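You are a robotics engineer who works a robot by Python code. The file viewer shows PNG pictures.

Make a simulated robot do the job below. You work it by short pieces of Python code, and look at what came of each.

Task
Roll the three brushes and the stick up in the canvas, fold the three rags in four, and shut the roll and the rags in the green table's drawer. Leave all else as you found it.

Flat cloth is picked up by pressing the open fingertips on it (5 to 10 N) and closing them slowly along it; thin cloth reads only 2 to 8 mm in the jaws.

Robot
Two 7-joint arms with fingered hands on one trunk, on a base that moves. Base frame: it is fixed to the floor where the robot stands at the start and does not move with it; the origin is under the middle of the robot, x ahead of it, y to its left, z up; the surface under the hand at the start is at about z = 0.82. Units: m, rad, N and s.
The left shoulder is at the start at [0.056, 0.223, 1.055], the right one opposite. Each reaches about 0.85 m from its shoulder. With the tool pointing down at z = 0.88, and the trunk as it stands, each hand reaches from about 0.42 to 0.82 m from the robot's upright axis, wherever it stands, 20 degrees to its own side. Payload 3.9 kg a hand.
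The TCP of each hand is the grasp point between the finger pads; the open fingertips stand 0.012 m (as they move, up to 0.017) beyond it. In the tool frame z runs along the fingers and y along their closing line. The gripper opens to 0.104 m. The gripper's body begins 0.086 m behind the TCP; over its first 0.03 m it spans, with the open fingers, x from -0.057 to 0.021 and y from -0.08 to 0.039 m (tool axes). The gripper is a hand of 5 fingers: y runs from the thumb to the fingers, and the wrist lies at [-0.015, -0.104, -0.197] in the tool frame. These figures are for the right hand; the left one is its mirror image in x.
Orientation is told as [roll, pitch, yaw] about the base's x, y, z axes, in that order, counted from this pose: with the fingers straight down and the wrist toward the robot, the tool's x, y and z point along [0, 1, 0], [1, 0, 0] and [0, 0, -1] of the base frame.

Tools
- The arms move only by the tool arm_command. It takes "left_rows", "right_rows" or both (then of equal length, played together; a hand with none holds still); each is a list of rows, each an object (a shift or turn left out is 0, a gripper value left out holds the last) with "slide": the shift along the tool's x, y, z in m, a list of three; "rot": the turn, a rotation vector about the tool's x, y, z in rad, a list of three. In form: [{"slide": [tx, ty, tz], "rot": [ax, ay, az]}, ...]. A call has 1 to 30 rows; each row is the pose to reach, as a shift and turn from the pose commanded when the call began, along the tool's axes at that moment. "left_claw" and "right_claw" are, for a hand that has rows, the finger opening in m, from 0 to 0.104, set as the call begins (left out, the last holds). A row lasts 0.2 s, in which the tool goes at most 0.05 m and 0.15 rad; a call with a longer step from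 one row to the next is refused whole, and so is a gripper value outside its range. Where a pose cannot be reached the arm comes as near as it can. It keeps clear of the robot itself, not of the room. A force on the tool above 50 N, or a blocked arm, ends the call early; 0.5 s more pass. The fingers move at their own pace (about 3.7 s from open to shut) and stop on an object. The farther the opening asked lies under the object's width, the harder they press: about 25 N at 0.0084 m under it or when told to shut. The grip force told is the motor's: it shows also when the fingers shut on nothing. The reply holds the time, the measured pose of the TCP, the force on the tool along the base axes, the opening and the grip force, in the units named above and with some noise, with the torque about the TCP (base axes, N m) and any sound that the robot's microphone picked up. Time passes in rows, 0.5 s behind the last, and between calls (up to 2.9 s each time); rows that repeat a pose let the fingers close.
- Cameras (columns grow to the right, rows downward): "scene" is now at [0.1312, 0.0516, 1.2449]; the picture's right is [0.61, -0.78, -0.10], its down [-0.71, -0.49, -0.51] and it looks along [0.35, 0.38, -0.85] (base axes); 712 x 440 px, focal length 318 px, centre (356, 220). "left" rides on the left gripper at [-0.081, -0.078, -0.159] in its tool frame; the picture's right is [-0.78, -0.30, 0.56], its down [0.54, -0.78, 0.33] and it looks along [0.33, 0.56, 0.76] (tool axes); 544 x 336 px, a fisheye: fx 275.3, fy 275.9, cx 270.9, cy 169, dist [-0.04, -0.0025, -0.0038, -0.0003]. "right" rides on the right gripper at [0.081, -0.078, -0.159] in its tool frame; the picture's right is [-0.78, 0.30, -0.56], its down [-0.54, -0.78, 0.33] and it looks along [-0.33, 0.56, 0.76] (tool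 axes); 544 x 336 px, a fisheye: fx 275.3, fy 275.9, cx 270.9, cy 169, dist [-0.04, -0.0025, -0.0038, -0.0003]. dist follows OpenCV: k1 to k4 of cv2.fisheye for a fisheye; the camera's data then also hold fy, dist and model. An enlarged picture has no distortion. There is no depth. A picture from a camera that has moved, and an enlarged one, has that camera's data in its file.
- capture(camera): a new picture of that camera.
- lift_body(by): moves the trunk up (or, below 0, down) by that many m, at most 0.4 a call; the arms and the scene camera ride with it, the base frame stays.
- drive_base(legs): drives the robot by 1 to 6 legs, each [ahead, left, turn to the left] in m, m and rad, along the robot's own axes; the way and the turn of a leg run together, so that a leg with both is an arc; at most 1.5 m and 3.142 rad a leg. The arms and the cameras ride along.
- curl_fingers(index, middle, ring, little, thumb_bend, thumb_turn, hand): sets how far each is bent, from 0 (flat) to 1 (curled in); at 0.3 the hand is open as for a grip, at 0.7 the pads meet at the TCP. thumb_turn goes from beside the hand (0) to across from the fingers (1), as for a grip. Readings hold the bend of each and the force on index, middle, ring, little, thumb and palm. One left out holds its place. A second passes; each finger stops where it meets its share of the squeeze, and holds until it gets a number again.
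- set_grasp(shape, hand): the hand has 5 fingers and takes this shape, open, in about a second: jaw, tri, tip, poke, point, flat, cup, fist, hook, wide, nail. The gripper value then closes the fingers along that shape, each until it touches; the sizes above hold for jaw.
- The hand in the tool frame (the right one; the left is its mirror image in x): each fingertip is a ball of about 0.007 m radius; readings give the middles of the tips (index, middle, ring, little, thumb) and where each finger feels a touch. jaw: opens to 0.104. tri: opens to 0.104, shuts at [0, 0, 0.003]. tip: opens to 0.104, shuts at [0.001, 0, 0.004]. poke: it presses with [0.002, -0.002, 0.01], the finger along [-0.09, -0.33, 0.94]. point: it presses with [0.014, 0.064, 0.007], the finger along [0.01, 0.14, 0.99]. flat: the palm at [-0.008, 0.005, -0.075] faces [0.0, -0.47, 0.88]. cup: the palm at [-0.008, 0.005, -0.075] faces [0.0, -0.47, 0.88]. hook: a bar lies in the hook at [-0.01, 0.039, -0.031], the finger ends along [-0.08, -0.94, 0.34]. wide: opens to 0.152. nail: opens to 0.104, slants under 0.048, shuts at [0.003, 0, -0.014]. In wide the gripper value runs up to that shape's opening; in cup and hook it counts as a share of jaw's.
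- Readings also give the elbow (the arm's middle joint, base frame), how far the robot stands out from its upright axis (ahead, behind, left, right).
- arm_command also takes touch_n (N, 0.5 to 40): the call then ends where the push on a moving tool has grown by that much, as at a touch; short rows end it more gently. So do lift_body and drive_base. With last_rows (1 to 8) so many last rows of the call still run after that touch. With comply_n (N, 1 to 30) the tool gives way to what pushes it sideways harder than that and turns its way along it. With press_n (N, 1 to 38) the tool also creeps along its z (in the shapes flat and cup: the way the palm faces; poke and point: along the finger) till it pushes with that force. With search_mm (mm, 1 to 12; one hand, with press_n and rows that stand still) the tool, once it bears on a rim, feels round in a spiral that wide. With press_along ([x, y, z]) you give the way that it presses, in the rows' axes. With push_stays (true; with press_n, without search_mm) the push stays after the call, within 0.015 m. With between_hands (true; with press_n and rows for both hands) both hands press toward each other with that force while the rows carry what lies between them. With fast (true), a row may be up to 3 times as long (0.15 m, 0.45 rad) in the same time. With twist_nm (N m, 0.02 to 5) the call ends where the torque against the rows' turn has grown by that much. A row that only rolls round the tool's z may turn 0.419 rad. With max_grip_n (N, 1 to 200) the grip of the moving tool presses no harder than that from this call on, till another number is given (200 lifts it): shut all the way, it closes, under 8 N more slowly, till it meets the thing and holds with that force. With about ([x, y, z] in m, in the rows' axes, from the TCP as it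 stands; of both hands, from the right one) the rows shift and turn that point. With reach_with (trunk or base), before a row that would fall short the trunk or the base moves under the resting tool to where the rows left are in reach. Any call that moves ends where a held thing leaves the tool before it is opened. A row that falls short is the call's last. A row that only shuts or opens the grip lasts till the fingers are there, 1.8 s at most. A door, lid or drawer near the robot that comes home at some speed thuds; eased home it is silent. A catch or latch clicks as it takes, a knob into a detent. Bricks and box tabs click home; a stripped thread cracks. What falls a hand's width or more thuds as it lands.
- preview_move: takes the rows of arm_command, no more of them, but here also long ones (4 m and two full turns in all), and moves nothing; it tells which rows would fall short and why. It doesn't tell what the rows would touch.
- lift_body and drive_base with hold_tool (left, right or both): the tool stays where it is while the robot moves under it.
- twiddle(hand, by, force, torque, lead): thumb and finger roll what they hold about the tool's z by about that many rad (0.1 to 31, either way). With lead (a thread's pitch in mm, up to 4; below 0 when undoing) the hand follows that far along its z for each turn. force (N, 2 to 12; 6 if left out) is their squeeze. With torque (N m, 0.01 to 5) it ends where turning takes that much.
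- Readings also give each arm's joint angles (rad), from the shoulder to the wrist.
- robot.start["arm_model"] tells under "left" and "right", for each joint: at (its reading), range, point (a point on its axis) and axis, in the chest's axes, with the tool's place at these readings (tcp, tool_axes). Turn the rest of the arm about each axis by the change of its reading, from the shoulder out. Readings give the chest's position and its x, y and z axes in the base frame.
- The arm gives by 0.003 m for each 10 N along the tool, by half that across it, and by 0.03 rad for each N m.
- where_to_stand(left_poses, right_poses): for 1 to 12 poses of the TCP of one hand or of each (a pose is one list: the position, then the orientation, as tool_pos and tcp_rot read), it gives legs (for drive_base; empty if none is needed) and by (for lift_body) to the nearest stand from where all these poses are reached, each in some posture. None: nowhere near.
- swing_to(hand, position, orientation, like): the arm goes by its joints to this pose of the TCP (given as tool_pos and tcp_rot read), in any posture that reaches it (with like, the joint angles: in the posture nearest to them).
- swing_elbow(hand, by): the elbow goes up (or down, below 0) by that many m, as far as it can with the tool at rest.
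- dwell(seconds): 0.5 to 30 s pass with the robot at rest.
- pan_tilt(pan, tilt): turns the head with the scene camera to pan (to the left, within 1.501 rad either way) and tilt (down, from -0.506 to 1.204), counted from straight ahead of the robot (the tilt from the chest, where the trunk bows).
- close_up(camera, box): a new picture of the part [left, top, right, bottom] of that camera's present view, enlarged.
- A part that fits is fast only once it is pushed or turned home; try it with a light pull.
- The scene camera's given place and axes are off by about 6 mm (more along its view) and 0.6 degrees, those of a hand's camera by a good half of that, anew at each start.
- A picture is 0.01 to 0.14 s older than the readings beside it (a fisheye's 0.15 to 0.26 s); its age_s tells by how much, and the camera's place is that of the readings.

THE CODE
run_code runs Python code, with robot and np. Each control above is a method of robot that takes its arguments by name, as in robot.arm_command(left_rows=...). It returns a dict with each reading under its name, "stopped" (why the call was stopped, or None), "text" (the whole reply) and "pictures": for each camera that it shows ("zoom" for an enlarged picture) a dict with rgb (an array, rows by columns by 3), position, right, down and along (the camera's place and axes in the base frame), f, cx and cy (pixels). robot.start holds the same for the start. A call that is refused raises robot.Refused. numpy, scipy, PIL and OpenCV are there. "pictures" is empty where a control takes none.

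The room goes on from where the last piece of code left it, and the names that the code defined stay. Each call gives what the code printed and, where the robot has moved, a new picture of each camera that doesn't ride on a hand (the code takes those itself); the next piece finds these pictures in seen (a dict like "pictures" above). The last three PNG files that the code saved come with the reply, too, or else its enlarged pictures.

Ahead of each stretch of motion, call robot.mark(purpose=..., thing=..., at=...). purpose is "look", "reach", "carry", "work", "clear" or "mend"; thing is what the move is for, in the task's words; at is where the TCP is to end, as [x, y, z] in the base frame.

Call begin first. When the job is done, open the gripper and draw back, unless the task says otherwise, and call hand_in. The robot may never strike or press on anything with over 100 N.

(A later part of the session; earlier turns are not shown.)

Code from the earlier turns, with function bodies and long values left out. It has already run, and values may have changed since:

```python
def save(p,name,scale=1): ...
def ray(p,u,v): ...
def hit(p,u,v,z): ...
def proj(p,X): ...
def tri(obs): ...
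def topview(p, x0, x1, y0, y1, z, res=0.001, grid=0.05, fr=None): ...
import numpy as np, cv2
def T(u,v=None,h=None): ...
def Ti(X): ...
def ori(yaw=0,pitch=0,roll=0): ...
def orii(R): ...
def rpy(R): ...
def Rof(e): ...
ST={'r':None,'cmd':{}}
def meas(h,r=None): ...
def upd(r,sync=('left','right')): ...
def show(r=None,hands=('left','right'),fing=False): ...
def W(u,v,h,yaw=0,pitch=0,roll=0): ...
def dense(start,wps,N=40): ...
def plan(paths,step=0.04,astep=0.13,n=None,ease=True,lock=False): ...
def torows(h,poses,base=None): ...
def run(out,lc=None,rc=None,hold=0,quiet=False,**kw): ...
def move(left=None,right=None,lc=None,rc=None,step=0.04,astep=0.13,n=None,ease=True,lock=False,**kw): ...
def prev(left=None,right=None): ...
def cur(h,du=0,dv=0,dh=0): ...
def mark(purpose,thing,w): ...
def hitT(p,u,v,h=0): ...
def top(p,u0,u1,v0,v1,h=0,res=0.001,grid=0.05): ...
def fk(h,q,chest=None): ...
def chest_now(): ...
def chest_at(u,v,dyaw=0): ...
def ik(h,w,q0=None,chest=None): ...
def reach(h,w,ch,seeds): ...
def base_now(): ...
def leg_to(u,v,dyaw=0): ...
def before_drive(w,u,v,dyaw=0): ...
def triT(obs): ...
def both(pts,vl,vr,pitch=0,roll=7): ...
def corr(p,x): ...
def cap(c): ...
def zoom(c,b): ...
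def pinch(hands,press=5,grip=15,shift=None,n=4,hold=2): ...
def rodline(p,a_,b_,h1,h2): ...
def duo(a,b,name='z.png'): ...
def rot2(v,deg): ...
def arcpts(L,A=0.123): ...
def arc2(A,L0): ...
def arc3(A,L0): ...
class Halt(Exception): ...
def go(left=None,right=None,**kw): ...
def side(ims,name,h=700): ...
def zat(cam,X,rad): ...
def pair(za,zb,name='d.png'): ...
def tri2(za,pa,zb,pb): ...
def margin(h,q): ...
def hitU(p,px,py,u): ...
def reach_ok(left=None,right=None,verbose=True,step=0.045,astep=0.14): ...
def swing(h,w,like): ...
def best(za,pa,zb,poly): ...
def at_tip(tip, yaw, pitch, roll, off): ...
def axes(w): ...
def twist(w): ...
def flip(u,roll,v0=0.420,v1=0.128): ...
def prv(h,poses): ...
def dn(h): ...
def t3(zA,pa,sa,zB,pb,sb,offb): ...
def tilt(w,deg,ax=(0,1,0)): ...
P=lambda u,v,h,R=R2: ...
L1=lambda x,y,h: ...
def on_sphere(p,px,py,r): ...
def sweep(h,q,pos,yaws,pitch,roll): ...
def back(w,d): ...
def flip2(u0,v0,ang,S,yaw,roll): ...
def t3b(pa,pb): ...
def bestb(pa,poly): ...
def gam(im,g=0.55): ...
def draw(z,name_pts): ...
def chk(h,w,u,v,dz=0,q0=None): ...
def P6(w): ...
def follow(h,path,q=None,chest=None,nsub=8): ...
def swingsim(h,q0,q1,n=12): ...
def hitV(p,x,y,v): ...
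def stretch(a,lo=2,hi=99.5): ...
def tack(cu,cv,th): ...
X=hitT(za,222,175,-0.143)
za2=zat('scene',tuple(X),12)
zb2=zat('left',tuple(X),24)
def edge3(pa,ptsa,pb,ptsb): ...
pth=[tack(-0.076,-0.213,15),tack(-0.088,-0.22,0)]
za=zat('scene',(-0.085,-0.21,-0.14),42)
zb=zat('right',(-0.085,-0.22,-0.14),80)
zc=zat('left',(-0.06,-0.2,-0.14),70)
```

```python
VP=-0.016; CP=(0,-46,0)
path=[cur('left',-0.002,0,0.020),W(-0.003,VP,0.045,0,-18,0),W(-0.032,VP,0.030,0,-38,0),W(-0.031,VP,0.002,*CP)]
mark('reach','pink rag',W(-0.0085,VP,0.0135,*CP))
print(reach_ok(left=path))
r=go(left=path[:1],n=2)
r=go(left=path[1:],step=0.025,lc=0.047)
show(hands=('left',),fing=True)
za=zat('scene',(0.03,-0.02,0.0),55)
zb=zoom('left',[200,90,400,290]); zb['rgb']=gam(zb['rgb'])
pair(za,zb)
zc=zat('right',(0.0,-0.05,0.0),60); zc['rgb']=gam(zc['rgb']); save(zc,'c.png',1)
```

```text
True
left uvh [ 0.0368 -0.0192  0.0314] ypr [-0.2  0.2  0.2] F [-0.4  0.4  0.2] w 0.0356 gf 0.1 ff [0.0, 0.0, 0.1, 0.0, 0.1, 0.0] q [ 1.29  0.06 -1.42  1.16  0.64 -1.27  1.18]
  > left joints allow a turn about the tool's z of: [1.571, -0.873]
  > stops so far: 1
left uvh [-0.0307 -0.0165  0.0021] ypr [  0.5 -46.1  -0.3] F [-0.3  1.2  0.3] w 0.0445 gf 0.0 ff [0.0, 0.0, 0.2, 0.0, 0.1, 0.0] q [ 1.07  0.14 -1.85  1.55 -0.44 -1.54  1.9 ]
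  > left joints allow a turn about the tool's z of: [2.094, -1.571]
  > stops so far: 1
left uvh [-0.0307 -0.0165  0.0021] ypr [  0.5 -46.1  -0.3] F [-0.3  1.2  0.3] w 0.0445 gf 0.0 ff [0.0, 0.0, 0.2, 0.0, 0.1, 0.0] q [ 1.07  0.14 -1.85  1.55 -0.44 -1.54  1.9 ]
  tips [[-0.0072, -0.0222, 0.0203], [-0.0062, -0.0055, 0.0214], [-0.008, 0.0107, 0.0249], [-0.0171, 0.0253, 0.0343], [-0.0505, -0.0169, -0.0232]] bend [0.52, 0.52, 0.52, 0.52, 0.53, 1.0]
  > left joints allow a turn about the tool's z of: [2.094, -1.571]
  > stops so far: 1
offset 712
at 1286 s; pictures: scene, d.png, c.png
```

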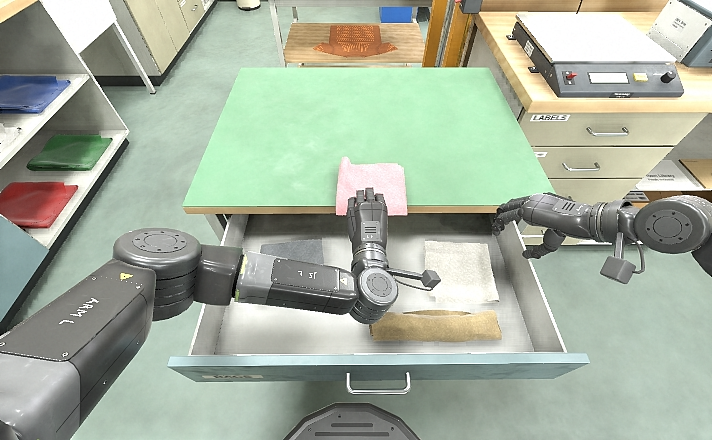

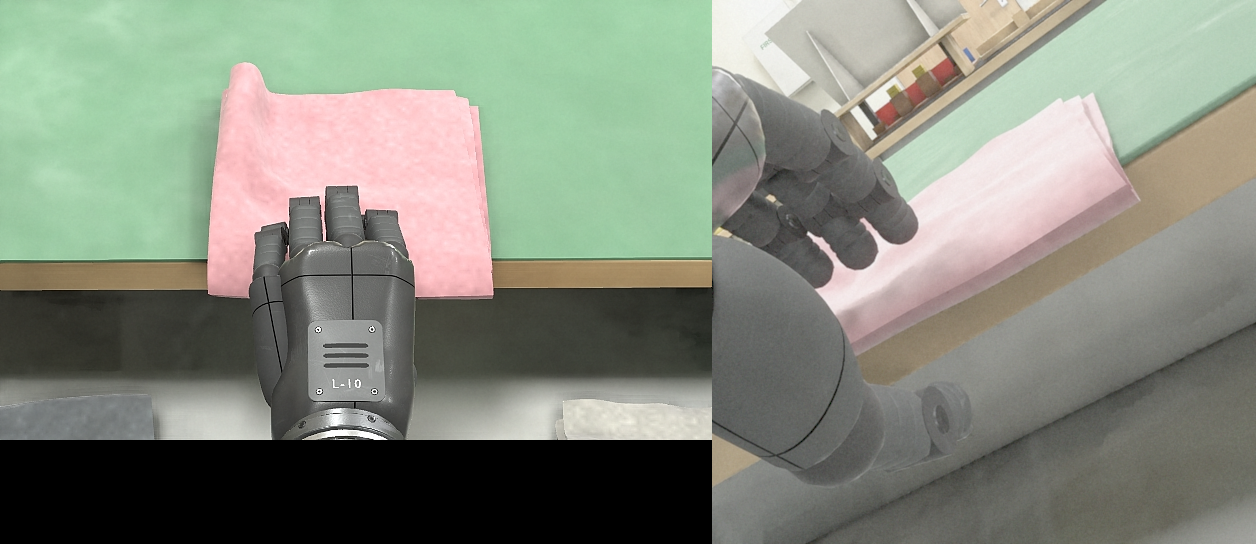

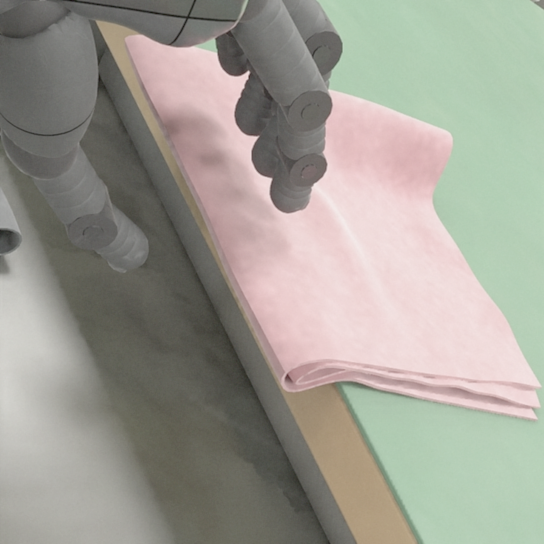

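```python
print(hitU(zb,218,315,-0.024), triT([(zb,1138-712,201),(zc,285,388)]))
path=[W(-0.012,VP,0.001,*CP),W(0.002,VP,0.002,*CP),W(0.0045,VP,0.011,*CP),W(0.0045,VP,0.023,*CP)]
r=go(left=path,n=7)
r=go(left=[W(-0.0085,VP,0.0135,*CP)],n=7,ease=False,lc=0.0,max_grip_n=12)
r=move(left=[cur('left')],n=2,ease=False)
show(hands=('left',),fing=True)
zb=zoom('left',[200,90,400,290]); zb['rgb']=gam(zb['rgb'])
za=zat('scene',(0.03,-0.02,0.0),55)
pair(za,zb)
zc=zat('right',(0.0,-0.05,0.0),60); zc['rgb']=gam(zc['rgb']); save(zc,'c.png',1)
```

```text
[-0.024  -0.0222 -0.0024] (array([-0.0226, -0.0899, -0.0033]), [0.0022, 0.0022])
left uvh [ 0.004  -0.0163  0.0232] ypr [  0.3 -46.   -0.3] F [-0.8  1.1  0.5] w 0.0445 gf 0.1 ff [0.1, 0.0, 0.0, 0.1, 0.1, 0.0] q [ 1.13  0.14 -1.8   1.5  -0.39 -1.46  1.88]
  > left joints allow a turn about the tool's z of: [1.92, -1.745]
  > stops so far: 1
left uvh [-0.0087 -0.0161  0.014 ] ypr [ -0.3 -46.    0.3] F [-0.4  1.5  1.5] w 0.0 gf 2.1 ff [0.0, 0.1, 0.1, 0.1, 0.0, 0.0] q [ 1.1   0.15 -1.82  1.52 -0.42 -1.48  1.87]
  > left joints allow a turn about the tool's z of: [1.92, -1.745]
  > stops so far: 1
left uvh [-0.0082 -0.0162  0.0143] ypr [ -0.2 -46.    0.1] F [-0.1  1.   1.9] w 0.0 gf 11.9 ff [0.1, 0.0, 0.1, 0.0, 0.0, 0.0] q [ 1.1   0.15 -1.81  1.51 -0.42 -1.48  1.88]
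  > left joints allow a turn about the tool's z of: [1.92, -1.745]
  > stops so far: 1
left uvh [-0.0082 -0.0162  0.0143] ypr [ -0.2 -46.    0.1] F [-0.1  1.   1.9] w 0.0 gf 11.9 ff [0.1, 0.0, 0.1, 0.0, 0.0, 0.0] q [ 1.1   0.15 -1.81  1.51 -0.42 -1.48  1.88]
  tips [[-0.0032, -0.0204, 0.0145], [-0.0017, -0.005, 0.0134], [-0.0082, 0.0109, 0.0136], [-0.0156, 0.0267, 0.025], [-0.0126, -0.0167, 0.0038]] bend [0.68, 0.71, 0.72, 0.72, 0.7, 1.0]
  > left joints allow a turn about the tool's z of: [1.92, -1.745]
  > stops so far: 1
offset 712
at 1291 s; pictures: scene, d.png, c.png
```

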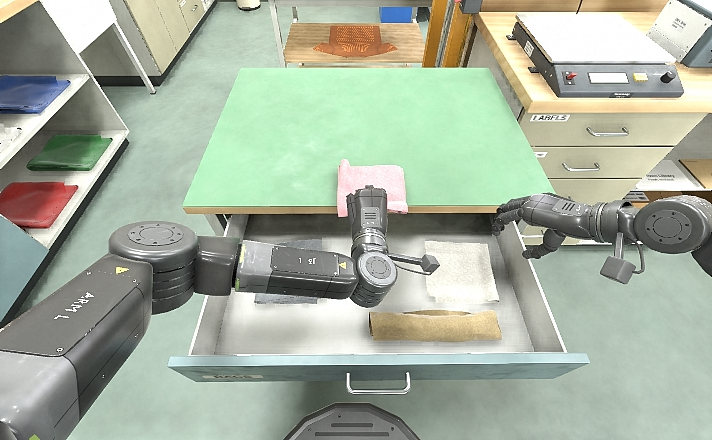

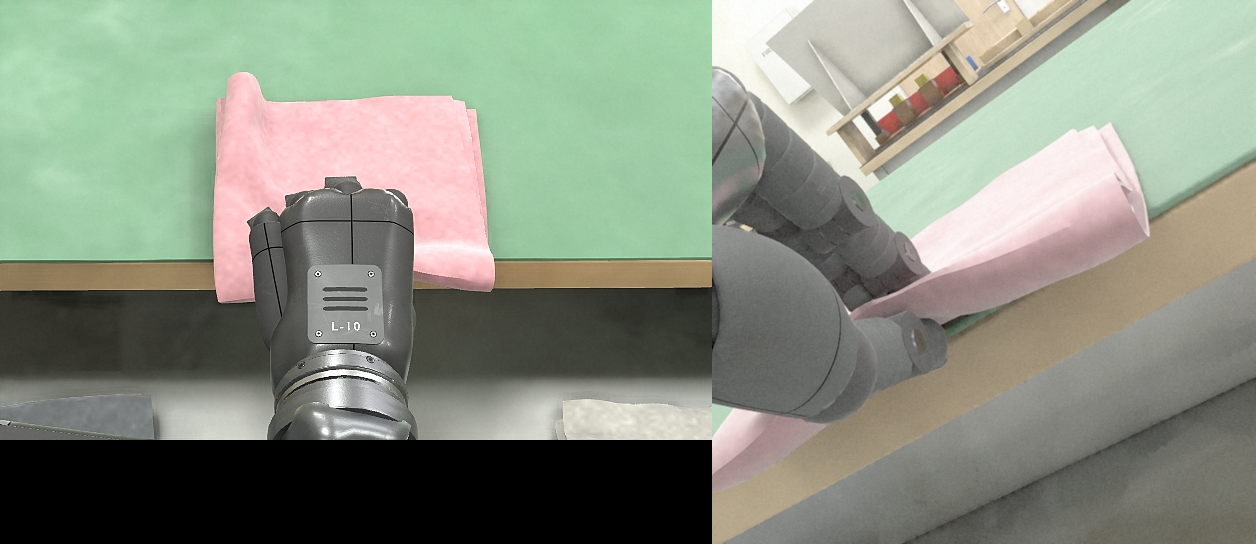

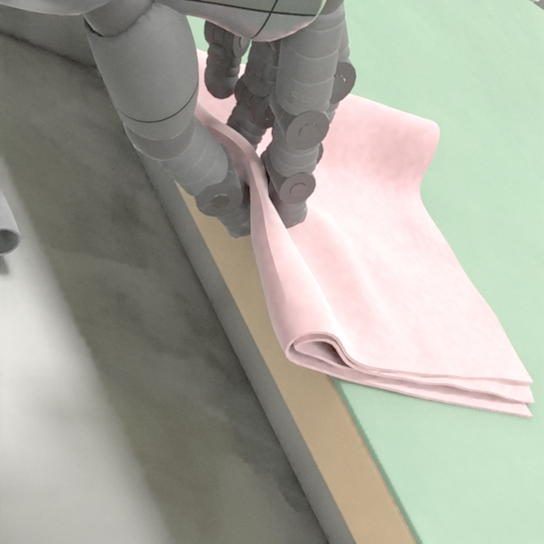

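```python
mark('carry','pink rag',W(-0.09,0.048,-0.113,-90,-18,0))
r=robot.curl_fingers(ring=0.6,little=0.58,hand='left'); upd(r,sync=())
show(hands=('left',),fing=True)
zc=zat('right',(0.0,-0.05,0.0),60); zc['rgb']=gam(zc['rgb']); save(zc,'c.png',1)
```

```text
left uvh [-0.0083 -0.0161  0.0142] ypr [ -0.1 -46.    0.1] F [0.  0.9 2.3] w 0.0005 gf 0.1 ff [0.0, 0.1, 0.0, 0.0, 0.0, 0.1] q [ 1.1   0.15 -1.81  1.51 -0.42 -1.48  1.88]
  tips [[-0.0033, -0.0203, 0.0144], [-0.0018, -0.0049, 0.0133], [-0.0011, 0.0111, 0.0221], [-0.0067, 0.0267, 0.0337], [-0.0125, -0.0152, 0.0032]] bend [0.68, 0.71, 0.67, 0.65, 0.7, 1.0]
  > stops so far: 1
at 1293 s; pictures: scene, c.png
```

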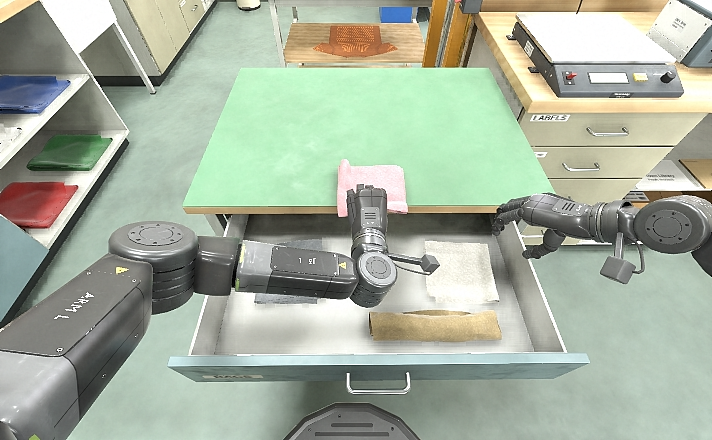

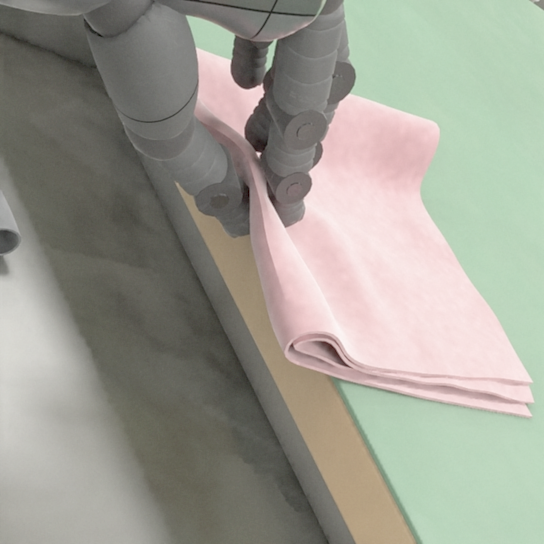

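```python
r=robot.curl_fingers(index=0.73,middle=0.74,thumb_bend=0.73,hand='left'); upd(r,sync=())
show(hands=('left',),fing=True); print(r['left_fingertips'])
zc=zat('right',(0.0,-0.05,0.0),60); zc['rgb']=gam(zc['rgb']); save(zc,'c.png',1)
```

```text
left uvh [-0.0085 -0.016   0.0137] ypr [ -0.1 -45.9   0.1] F [-0.6  1.2  0.8] w 0.007 gf 0.0 ff [0.0, 0.1, 0.1, 0.1, 0.0, 0.1] q [ 1.1   0.15 -1.82  1.51 -0.42 -1.48  1.88]
  tips [[0.006, -0.0225, 0.0185], [-0.0014, -0.005, 0.0153], [0.0057, 0.0117, 0.0279], [0.0022, 0.0269, 0.0412], [-0.0115, -0.0156, 0.006]] bend [0.61, 0.7, 0.6, 0.57, 0.71, 1.0]
  > stops so far: 1
[[-0.0065, 0.0135, 0.007], [0.011, 0.0061, 0.004], [0.0277, 0.02, 0.0003], [0.0429, 0.0271, -0.0114], [0.0004, -0.0076, 0.0032]]
at 1294 s; pictures: scene, c.png
```

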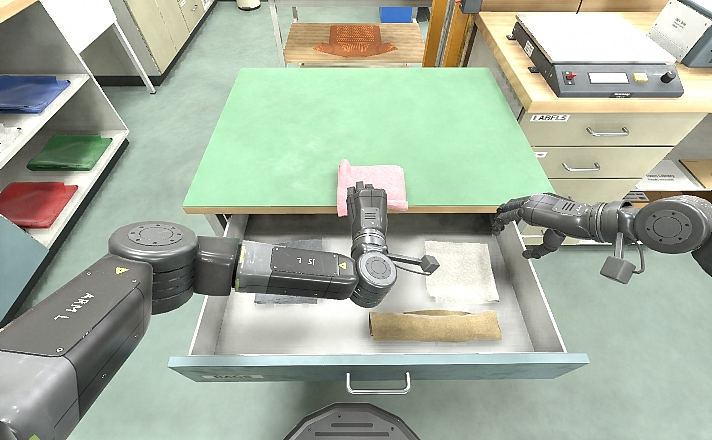

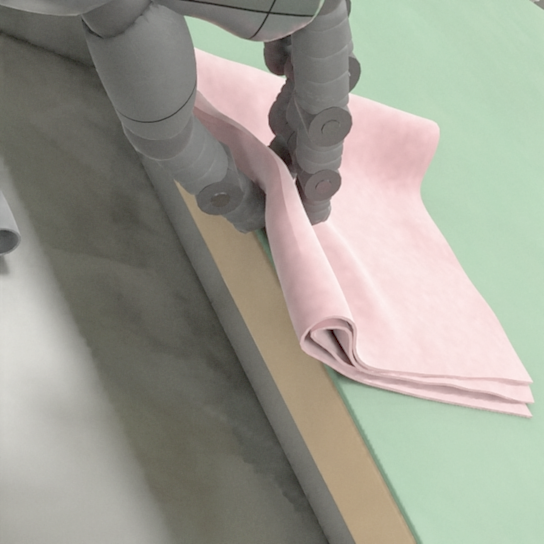

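```python
mark('mend','pink rag',ST['cmd']['left'])
r=move(left=[cur('left')],n=4,ease=False,lc=0.0,max_grip_n=12)
show(hands=('left',),fing=True); print(r['left_fingertips'])
zc=zat('right',(0.0,-0.05,0.0),60); zc['rgb']=gam(zc['rgb'])
zb=zoom('left',[200,90,400,290]); zb['rgb']=gam(zb['rgb'])
pair(zc,zb)
```

```text
left uvh [-0.0085 -0.0158  0.014 ] ypr [ -0.1 -46.    0.1] F [-0.4  1.   2. ] w 0.0 gf 12.0 ff [0.0, 0.0, 0.0, 0.0, 0.0, 0.0] q [ 1.1   0.15 -1.81  1.51 -0.42 -1.48  1.88]
  > left joints allow a turn about the tool's z of: [1.92, -1.745]
  > stops so far: 1
left uvh [-0.0085 -0.0158  0.014 ] ypr [ -0.1 -46.    0.1] F [-0.4  1.   2. ] w 0.0 gf 12.0 ff [0.0, 0.0, 0.0, 0.0, 0.0, 0.0] q [ 1.1   0.15 -1.81  1.51 -0.42 -1.48  1.88]
  tips [[-0.0042, -0.0212, 0.0134], [-0.0025, -0.0052, 0.0147], [-0.0085, 0.0123, 0.0119], [-0.0161, 0.0266, 0.0238], [-0.0139, -0.0155, 0.0034]] bend [0.68, 0.71, 0.72, 0.72, 0.7, 1.0]
  > left joints allow a turn about the tool's z of: [1.92, -1.745]
  > stops so far: 1
[[-0.0054, 0.0026, 0.0035], [0.0106, 0.0047, 0.0039], [0.0281, -0.0015, 0.0015], [0.0424, 0.0018, -0.0122], [0.0003, -0.0114, 0.0035]]
offset 544
at 1295 s; pictures: scene, d.png
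```

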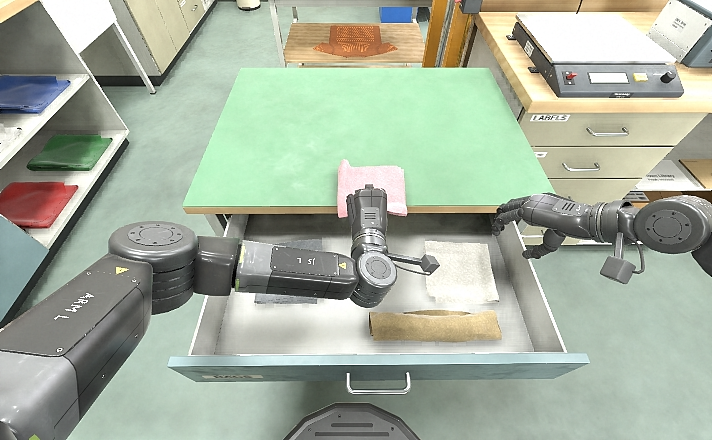

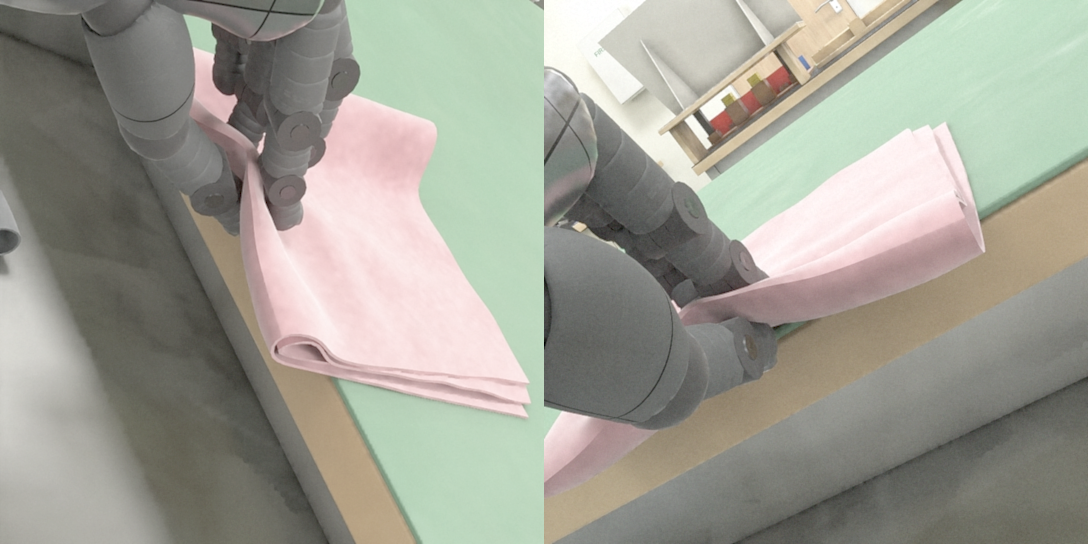

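```python
UP=-0.09
lift=[W(-0.008,VP,0.05,0,-42,0),W(-0.002,VP,0.10,0,-31,0),W(-0.005,VP,0.15,0,-20,0),W(-0.04,VP,0.18,-6,-10,0)]
turn=[W(-0.085,-0.05,0.16,-40,0,0),W(UP,-0.10,0.10,-76,10,0),W(UP,-0.135,0.05,-90,16,0)]
pR=[W(-0.17,-0.37,0.07,42,-22,0)]
lay=[W(UP,-0.105,0.008,-90,12,0),W(UP,-0.055,-0.022,-90,2,0),W(UP,-0.008,-0.055,-90,-10,0),W(UP,0.028,-0.092,-90,-17,0),W(UP,0.05,-0.113,-90,-17,0)]
print(reach_ok(left=lift+turn+lay), reach_ok(right=pR))
mark('carry','pink rag',lay[-1])
r=go(left=lift,right=pR,step=0.02)
print(r['stopped'])
r=go(left=turn,step=0.03)
show()
za=zat('scene',(UP,-0.13,-0.04),70)
zb=zoom('left',[170,20,480,330]); zb['rgb']=gam(zb['rgb'])
pair(za,zb)
zc=zat('right',(UP,-0.13,-0.04),90); zc['rgb']=gam(zc['rgb']); save(zc,'c.png',1)
```

```text
True True
left uvh [-0.0397 -0.0162  0.1797] ypr [-6.1 -9.9  0.1] F [-0.5  0.8 -0.4] w 0.0 gf 12.2 ff [0.0, 0.0, 0.0, 0.0, 0.0, 0.1] q [ 1.45  0.22 -1.34  1.74  0.64 -1.58  1.29]
right uvh [-0.1706 -0.3703  0.0695] ypr [ 41.9 -22.    0. ] F [-0.5 -0.   0. ] w 0.0502 gf 0.0 ff [0.0, 0.1, 0.0, 0.1, 0.0, 0.1] q [ 0.82  1.69 -1.28  1.84  2.88 -0.49 -1.65]
  > left joints allow a turn about the tool's z of: [2.793, -2.094]
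  > right joints allow a turn about the tool's z of: [1.222, -2.618]
  > stops so far: 1
None
left uvh [-0.09   -0.1346  0.0503] ypr [-90.   16.   -0.2] F [-0.7  0.6  0.2] w 0.0 gf 12.0 ff [0.0, 0.0, 0.0, 0.0, 0.1, 0.0] q [ 1.4  -0.18 -1.46  0.94  1.48 -1.23 -0.49]
  > left joints allow a turn about the tool's z of: [0.349, -1.571]
  > stops so far: 1
left uvh [-0.09   -0.1346  0.0503] ypr [-90.   16.   -0.2] F [-0.7  0.6  0.2] w 0.0 gf 12.0 ff [0.0, 0.0, 0.0, 0.0, 0.1, 0.0] q [ 1.4  -0.18 -1.46  0.94  1.48 -1.23 -0.49]
right uvh [-0.1704 -0.37    0.0699] ypr [ 41.9 -21.9  -0.1] F [-0.6 -0.7 -0.5] w 0.0502 gf 0.1 ff [0.1, 0.1, 0.1, 0.0, 0.1, 0.0] q [ 0.82  1.69 -1.28  1.84  2.87 -0.48 -1.64]
  > left joints allow a turn about the tool's z of: [0.349, -1.571]
  > stops so far: 1
offset 712
at 1302 s; pictures: scene, d.png, c.png
```

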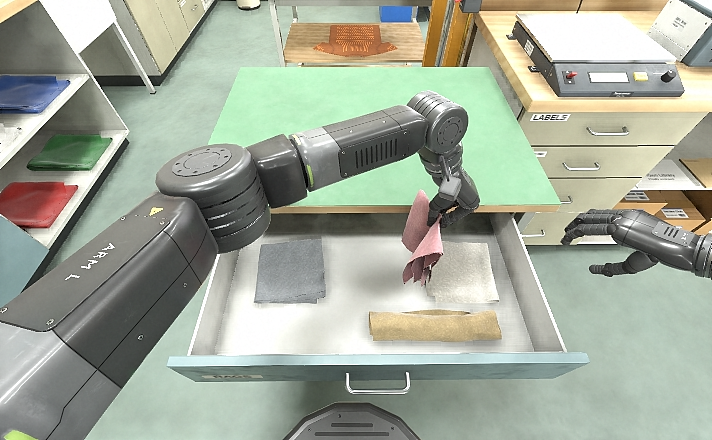

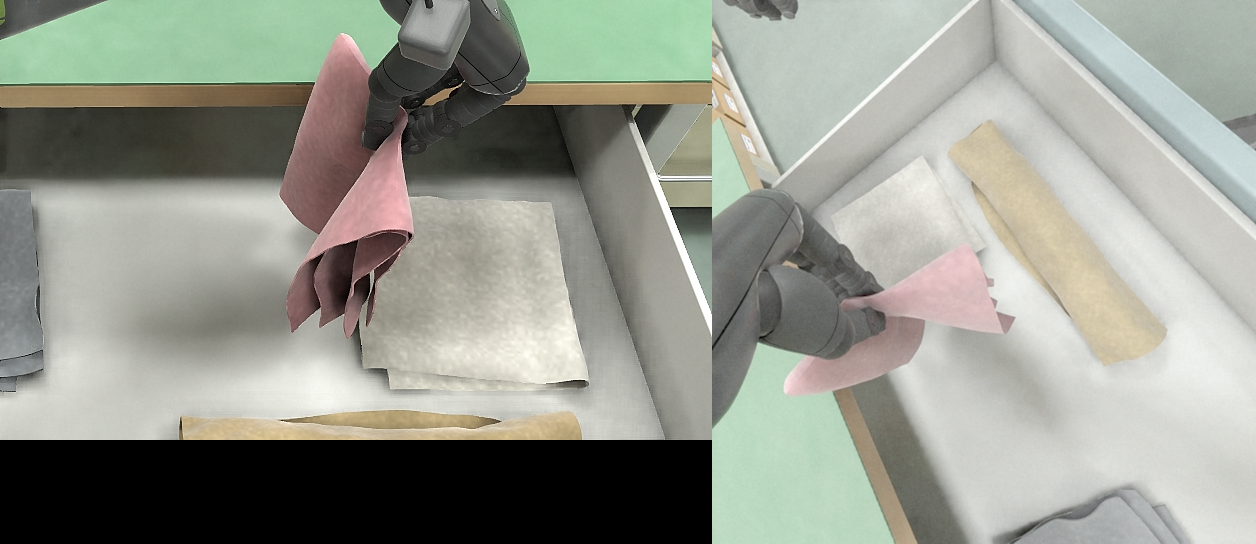

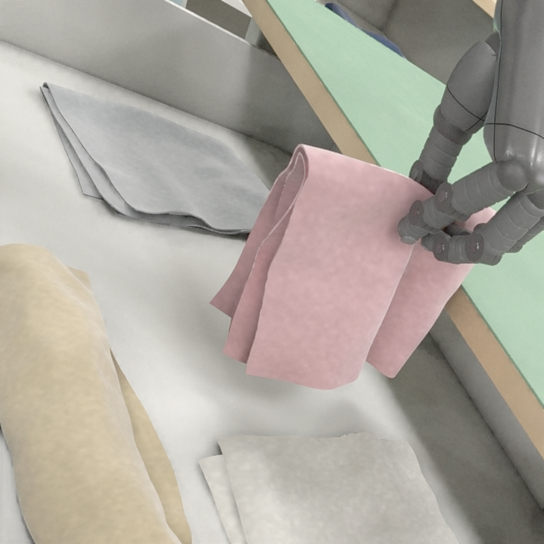

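```python
print('bottom near',triT([(za,292,332),(zb,294,333)]),triT([(za,292,332),(zc,210,303)]))
print('top near',triT([(za,368,325),(zc,247,373)]))
print('far corner',triT([(za,281,195),(zc,392,378)]))
print('spine far',triT([(za,343,35),(zb,75,390)]),'spine near',triT([(za,412,235),(zc,300,146)]))
print('top bulge',[np.round(hitT(zc,330,388,h),3) for h in (-0.08,-0.095)])
```

```text
bottom near (array([-0.1475, -0.0816, -0.0846]), [0.0061, 0.0061]) (array([-0.1581, -0.0841, -0.0705]), [0.0001, 0.0001])
top near (array([-0.15  , -0.1376, -0.0782]), [0.0008, 0.0008])
far corner (array([-0.0069, -0.0984, -0.1171]), [0.0078, 0.0078])
spine far (array([-0.0105, -0.1155,  0.057 ]), [0.0028, 0.0028]) spine near (array([-0.1702, -0.1302,  0.0708]), [0.0, 0.0])
top bulge [array([-0.097, -0.146, -0.08 ]), array([-0.084, -0.132, -0.095])]
at 1302 s; pictures: none, as the robot has not moved
```

```python
UP=-0.096
lay=[W(UP,-0.130,0.008,-90,13,0),W(UP,-0.112,-0.02,-90,9,0),W(UP,-0.055,-0.034,-90,-3,0),W(-0.094,-0.002,-0.058,-90,-12,0),W(-0.091,0.036,-0.092,-90,-17,0),W(-0.09,0.056,-0.113,-90,-17,0)]
r=go(left=lay[:4],step=0.016)
show(hands=('left',))
za=zat('scene',(UP,-0.04,-0.11),55); za['rgb']=gam(za['rgb'])
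zb=zoom('left',[170,20,480,330]); zb['rgb']=gam(zb['rgb'])
pair(za,zb)
zc=zat('right',(UP,-0.06,-0.11),65); zc['rgb']=gam(zc['rgb']); save(zc,'c.png',1.3)
```

```text
left uvh [-0.093  -0.0016 -0.0575] ypr [-89.8 -11.8   0.1] F [-1.1  0.7 -0.2] w 0.0 gf 12.1 ff [0.0, 0.0, 0.0, 0.0, 0.0, 0.1] q [ 0.97  0.38 -1.26  1.3   1.68 -0.87 -1.01]
  > left joints allow a turn about the tool's z of: [1.92, -2.793]
  > stops so far: 1
left uvh [-0.093  -0.0016 -0.0575] ypr [-89.8 -11.8   0.1] F [-1.1  0.7 -0.2] w 0.0 gf 12.1 ff [0.0, 0.0, 0.0, 0.0, 0.0, 0.1] q [ 0.97  0.38 -1.26  1.3   1.68 -0.87 -1.01]
  > left joints allow a turn about the tool's z of: [1.92, -2.793]
  > stops so far: 1
offset 712
at 1307 s; pictures: scene, d.png, c.png
```

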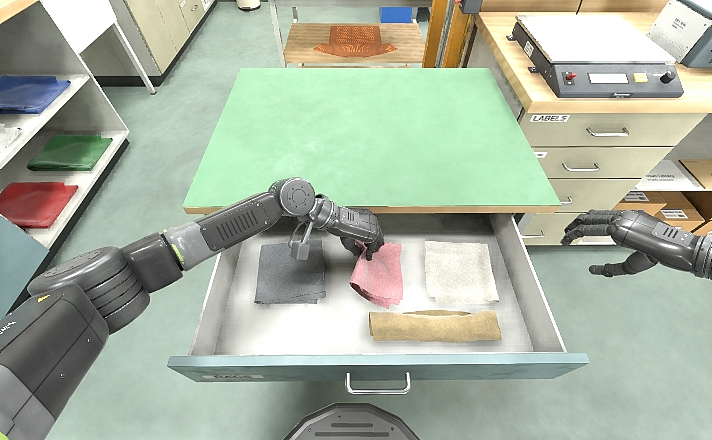

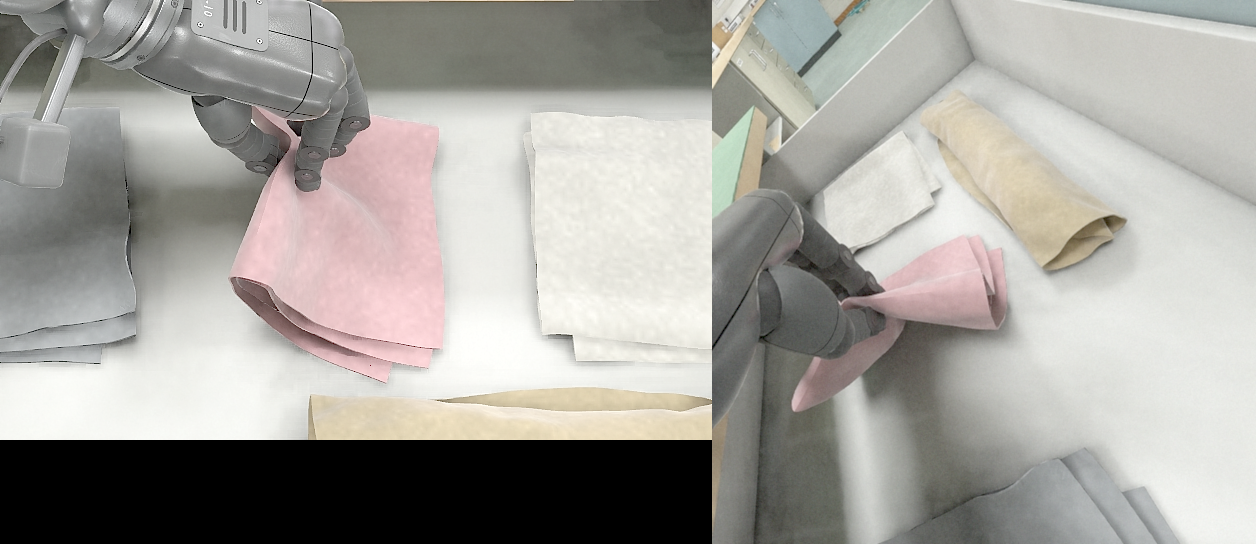

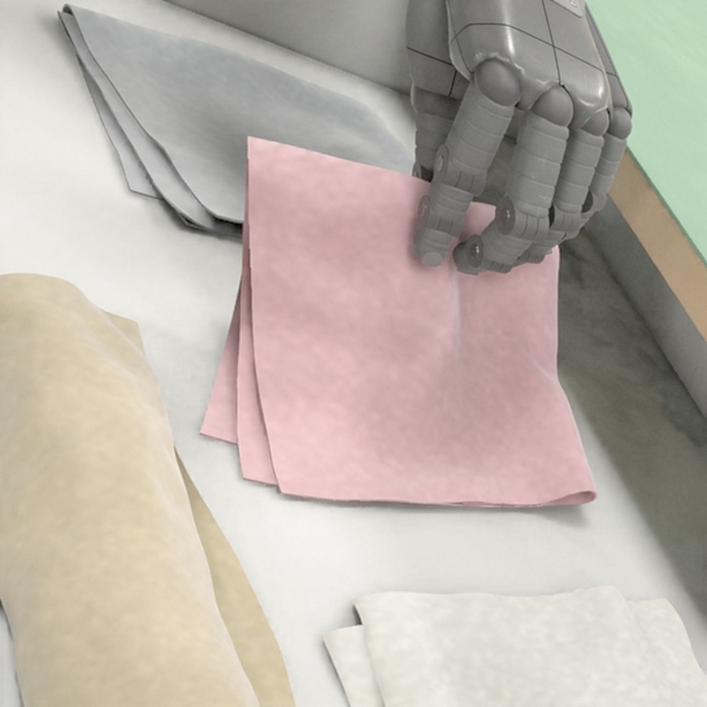

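```python
lay2=[W(-0.092,0.022,-0.068,-90,-15,0),W(-0.09,0.044,-0.093,-90,-17,0),W(-0.089,0.060,-0.113,-90,-17,0)]
r=go(left=lay2,step=0.013)
show(hands=('left',))
za=zat('scene',(UP,0.0,-0.13),55); za['rgb']=gam(za['rgb'])
zb=zoom('left',[170,20,480,330]); zb['rgb']=gam(zb['rgb'])
pair(za,zb)
zc=zat('right',(UP,-0.02,-0.13),60); zc['rgb']=gam(zc['rgb']); save(zc,'c.png',1.3)
```

```text
left uvh [-0.0882  0.0592 -0.1143] ypr [-90.1 -17.   -0.1] F [-0.9  0.7  0.3] w 0.0 gf 11.8 ff [0.0, 0.0, 0.0, 0.1, 0.1, 0.1] q [ 0.83  0.43 -1.13  1.12  1.88 -0.92 -1.41]
  > left joints allow a turn about the tool's z of: [1.396, -0.524]
  > stops so far: 1
left uvh [-0.0882  0.0592 -0.1143] ypr [-90.1 -17.   -0.1] F [-0.9  0.7  0.3] w 0.0 gf 11.8 ff [0.0, 0.0, 0.0, 0.1, 0.1, 0.1] q [ 0.83  0.43 -1.13  1.12  1.88 -0.92 -1.41]
  > left joints allow a turn about the tool's z of: [1.396, -0.524]
  > stops so far: 1
offset 712
at 1313 s; pictures: scene, d.png, c.png
```

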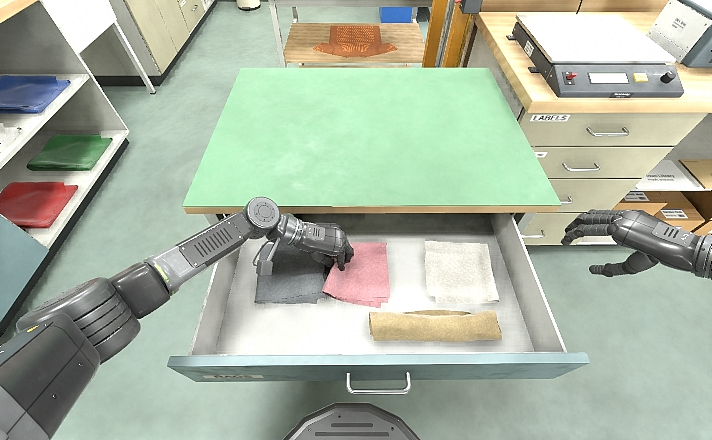

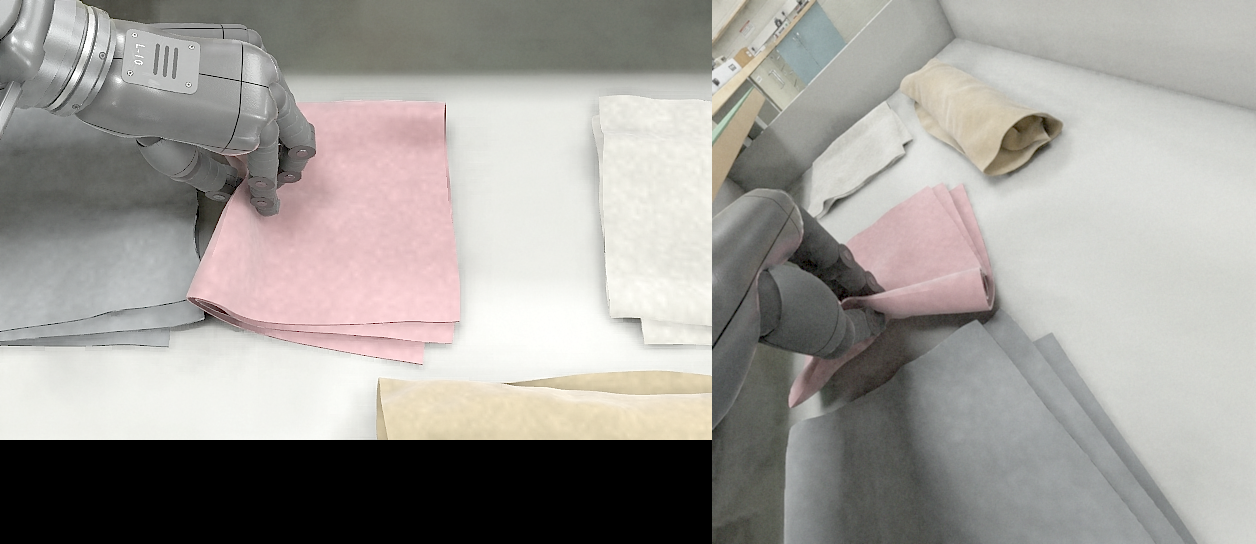

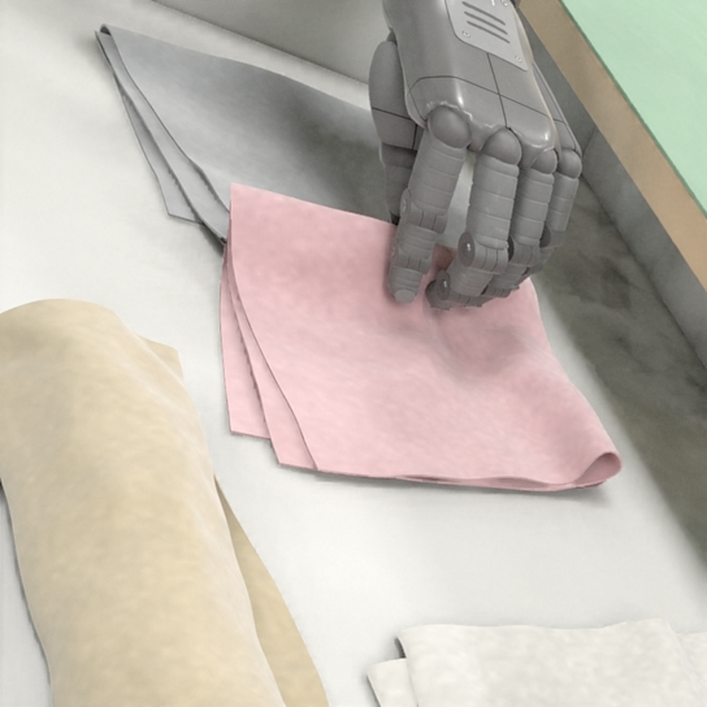

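```python
mark('clear','pink rag',W(-0.10,0.12,0.03,-70,-5,0))
r=go(left=[W(-0.089,0.056,-0.108,-90,-8,0)],n=7,ease=False,lc=0.056)
show(hands=('left',),fing=True)
za=zat('scene',(UP,0.0,-0.13),55); za['rgb']=gam(za['rgb'])
zb=zoom('left',[170,20,480,330]); zb['rgb']=gam(zb['rgb'])
pair(za,zb)
```

```text
left uvh [-0.0897  0.0558 -0.1076] ypr [-90.1  -8.3   0.2] F [-0.6  1.2  0.4] w 0.0551 gf 0.1 ff [0.0, 0.1, 0.0, 0.0, 0.0, 0.0] q [ 0.91  0.43 -1.25  1.21  1.71 -0.89 -1.17]
  > left joints allow a turn about the tool's z of: [1.222, -3.316]
  > stops so far: 1
left uvh [-0.0897  0.0558 -0.1076] ypr [-90.1  -8.3   0.2] F [-0.6  1.2  0.4] w 0.0551 gf 0.1 ff [0.0, 0.1, 0.0, 0.0, 0.0, 0.0] q [ 0.91  0.43 -1.25  1.21  1.71 -0.89 -1.17]
  tips [[-0.096, 0.0208, -0.1063], [-0.0797, 0.0204, -0.1069], [-0.0629, 0.0197, -0.1028], [-0.0483, 0.0203, -0.0904], [-0.0894, 0.091, -0.1159]] bend [0.48, 0.49, 0.48, 0.49, 0.5, 1.0]
  > left joints allow a turn about the tool's z of: [1.222, -3.316]
  > stops so far: 1
offset 712
at 1315 s; pictures: scene, d.png
```

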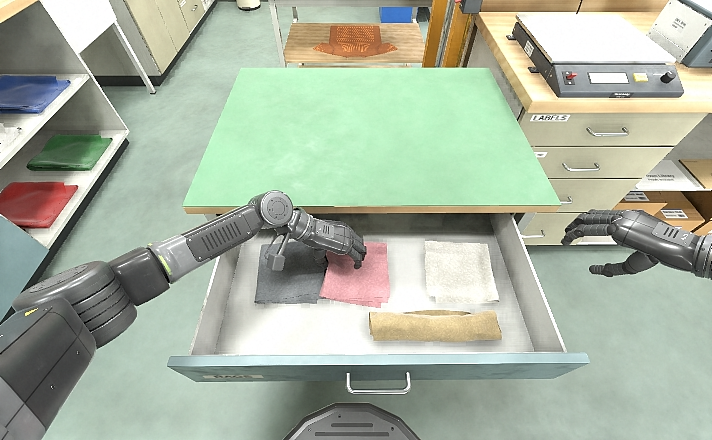

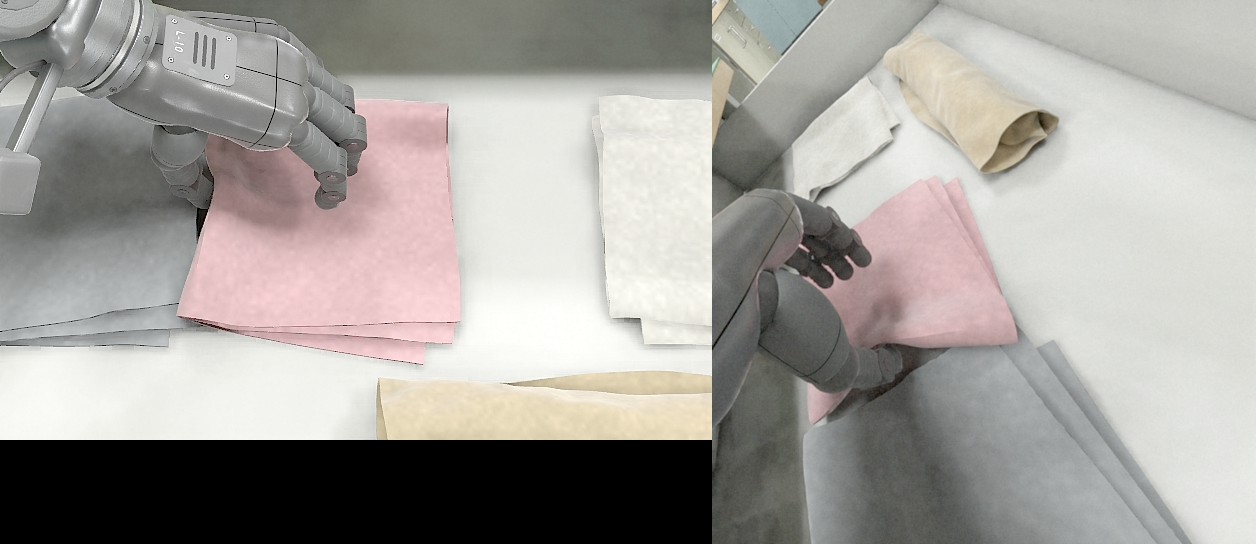

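```python
r=go(left=[cur('left',0,0.018,0.003),cur('left',0,0.028,0.03),W(-0.10,0.13,0.03,-78,-5,0)],step=0.02)
show(hands=('left',))
za=zat('scene',(UP,0.03,-0.13),65); za['rgb']=gam(za['rgb'])
zb=zat('left',(UP,0.03,-0.14),100); zb['rgb']=gam(zb['rgb'])
pair(za,zb)
zc=zat('right',(UP,0.0,-0.13),55); zc['rgb']=gam(zc['rgb']); save(zc,'c.png',1.3)
```

```text
left uvh [-0.0998  0.1297  0.03  ] ypr [-78.   -4.9   0.2] F [-0.4  1.   0.1] w 0.0551 gf 0.0 ff [0.1, 0.1, 0.0, 0.1, 0.0, 0.1] q [ 1.09  0.78 -1.24  1.7   1.6  -0.93 -0.63]
  > left joints allow a turn about the tool's z of: [2.618, -3.142]
  > stops so far: 1
left uvh [-0.0998  0.1297  0.03  ] ypr [-78.   -4.9   0.2] F [-0.4  1.   0.1] w 0.0551 gf 0.0 ff [0.1, 0.1, 0.0, 0.1, 0.0, 0.1] q [ 1.09  0.78 -1.24  1.7   1.6  -0.93 -0.63]
  > left joints allow a turn about the tool's z of: [2.618, -3.142]
  > stops so far: 1
offset 712
at 1318 s; pictures: scene, d.png, c.png
```

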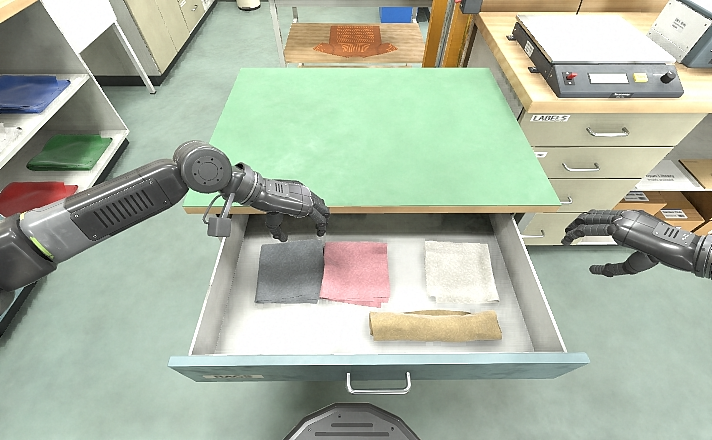

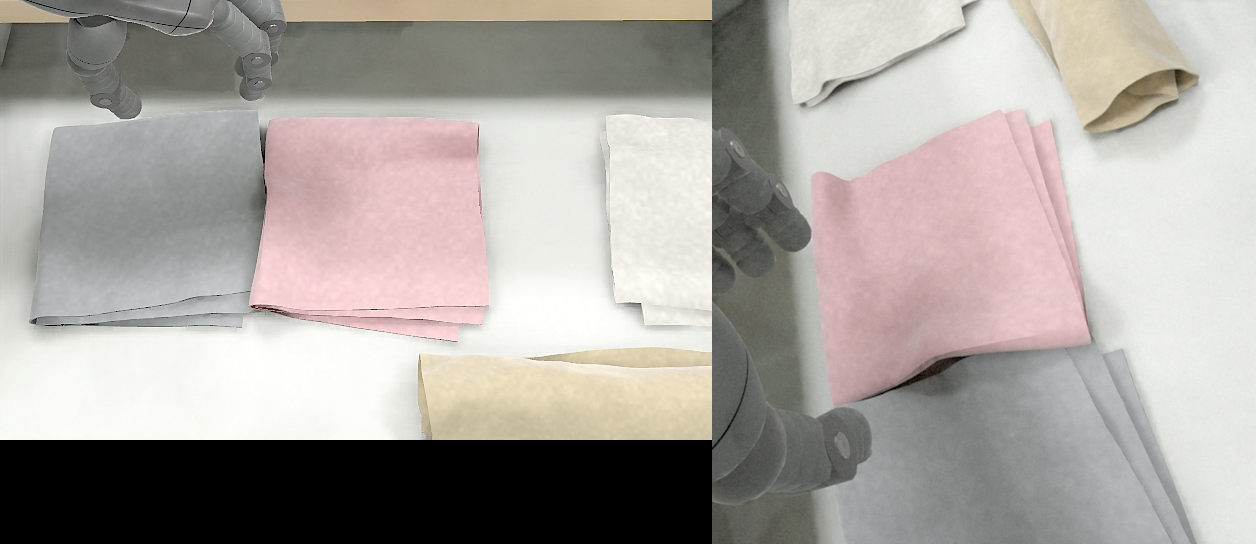

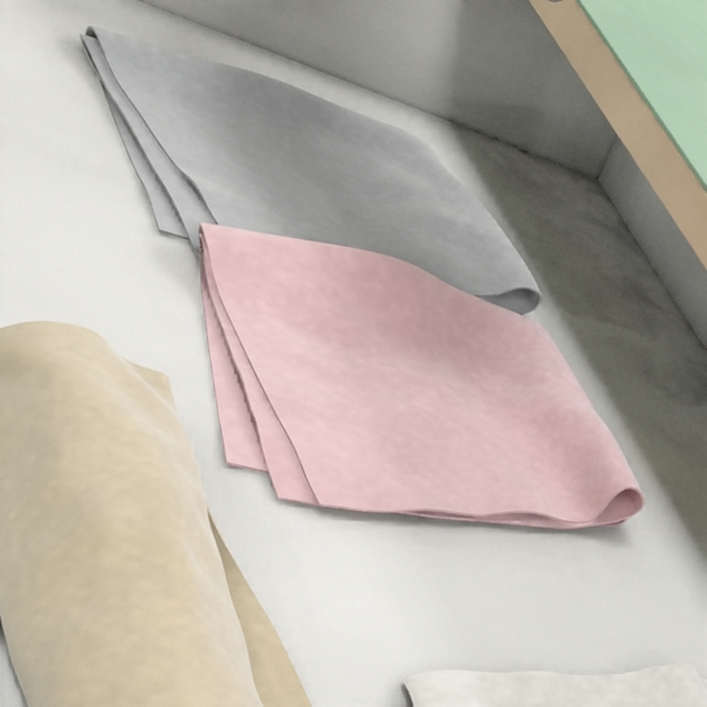

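```python
zc0=dict(zc)
print('spine'); edge3(zb,[(378,344),(290,347),(240,354),(190,380),(123,403)],zc,[(202/1.3,224/1.3),(300/1.3,238/1.3),(395/1.3,258/1.3),(470/1.3,297/1.3),(530/1.3,318/1.3)]);
for nm,a,b in [('pink top',(489,306),(290,110)),('pink mid',(484,323),(313,111)),('pink bot',(458,341),(339,121))]:
    print(nm,triT([(za,*a),(zb,*b)]))
zw=zat('left',(-0.07,-0.15,-0.14),32); zw['rgb']=stretch(zw['rgb']); save(zw,'c.png',1.3)
zr=zat('left',(-0.22,-0.02,-0.13),30); zr['rgb']=gam(zr['rgb']); 
zr2=zat('right',(-0.22,-0.28,-0.13),45); zr2['rgb']=gam(zr2['rgb']); pair(zr,zr2)
```

```text
spine
(378, 344) [155. 172.] [-0.1601  0.1063 -0.1289] 0.0007
(290, 347) [240. 185.] [-0.1225  0.0996 -0.1182] 0.0002
(240, 354) [289. 195.] [-0.0975  0.0971 -0.1146] 0.0003
(190, 380) [341. 218.] [-0.0637  0.1003 -0.1225] 0.0002
(123, 403) [406. 244.] [-0.0163  0.1006 -0.1293] 0.0007
pink top (array([-0.1559, -0.0593, -0.1423]), [0.0018, 0.0018])
pink mid (array([-0.1671, -0.055 , -0.1469]), [0.0029, 0.0029])
pink bot (array([-0.1798, -0.037 , -0.1446]), [0.0019, 0.0019])
offset 544
at 1318 s; pictures: c.png, d.png
```

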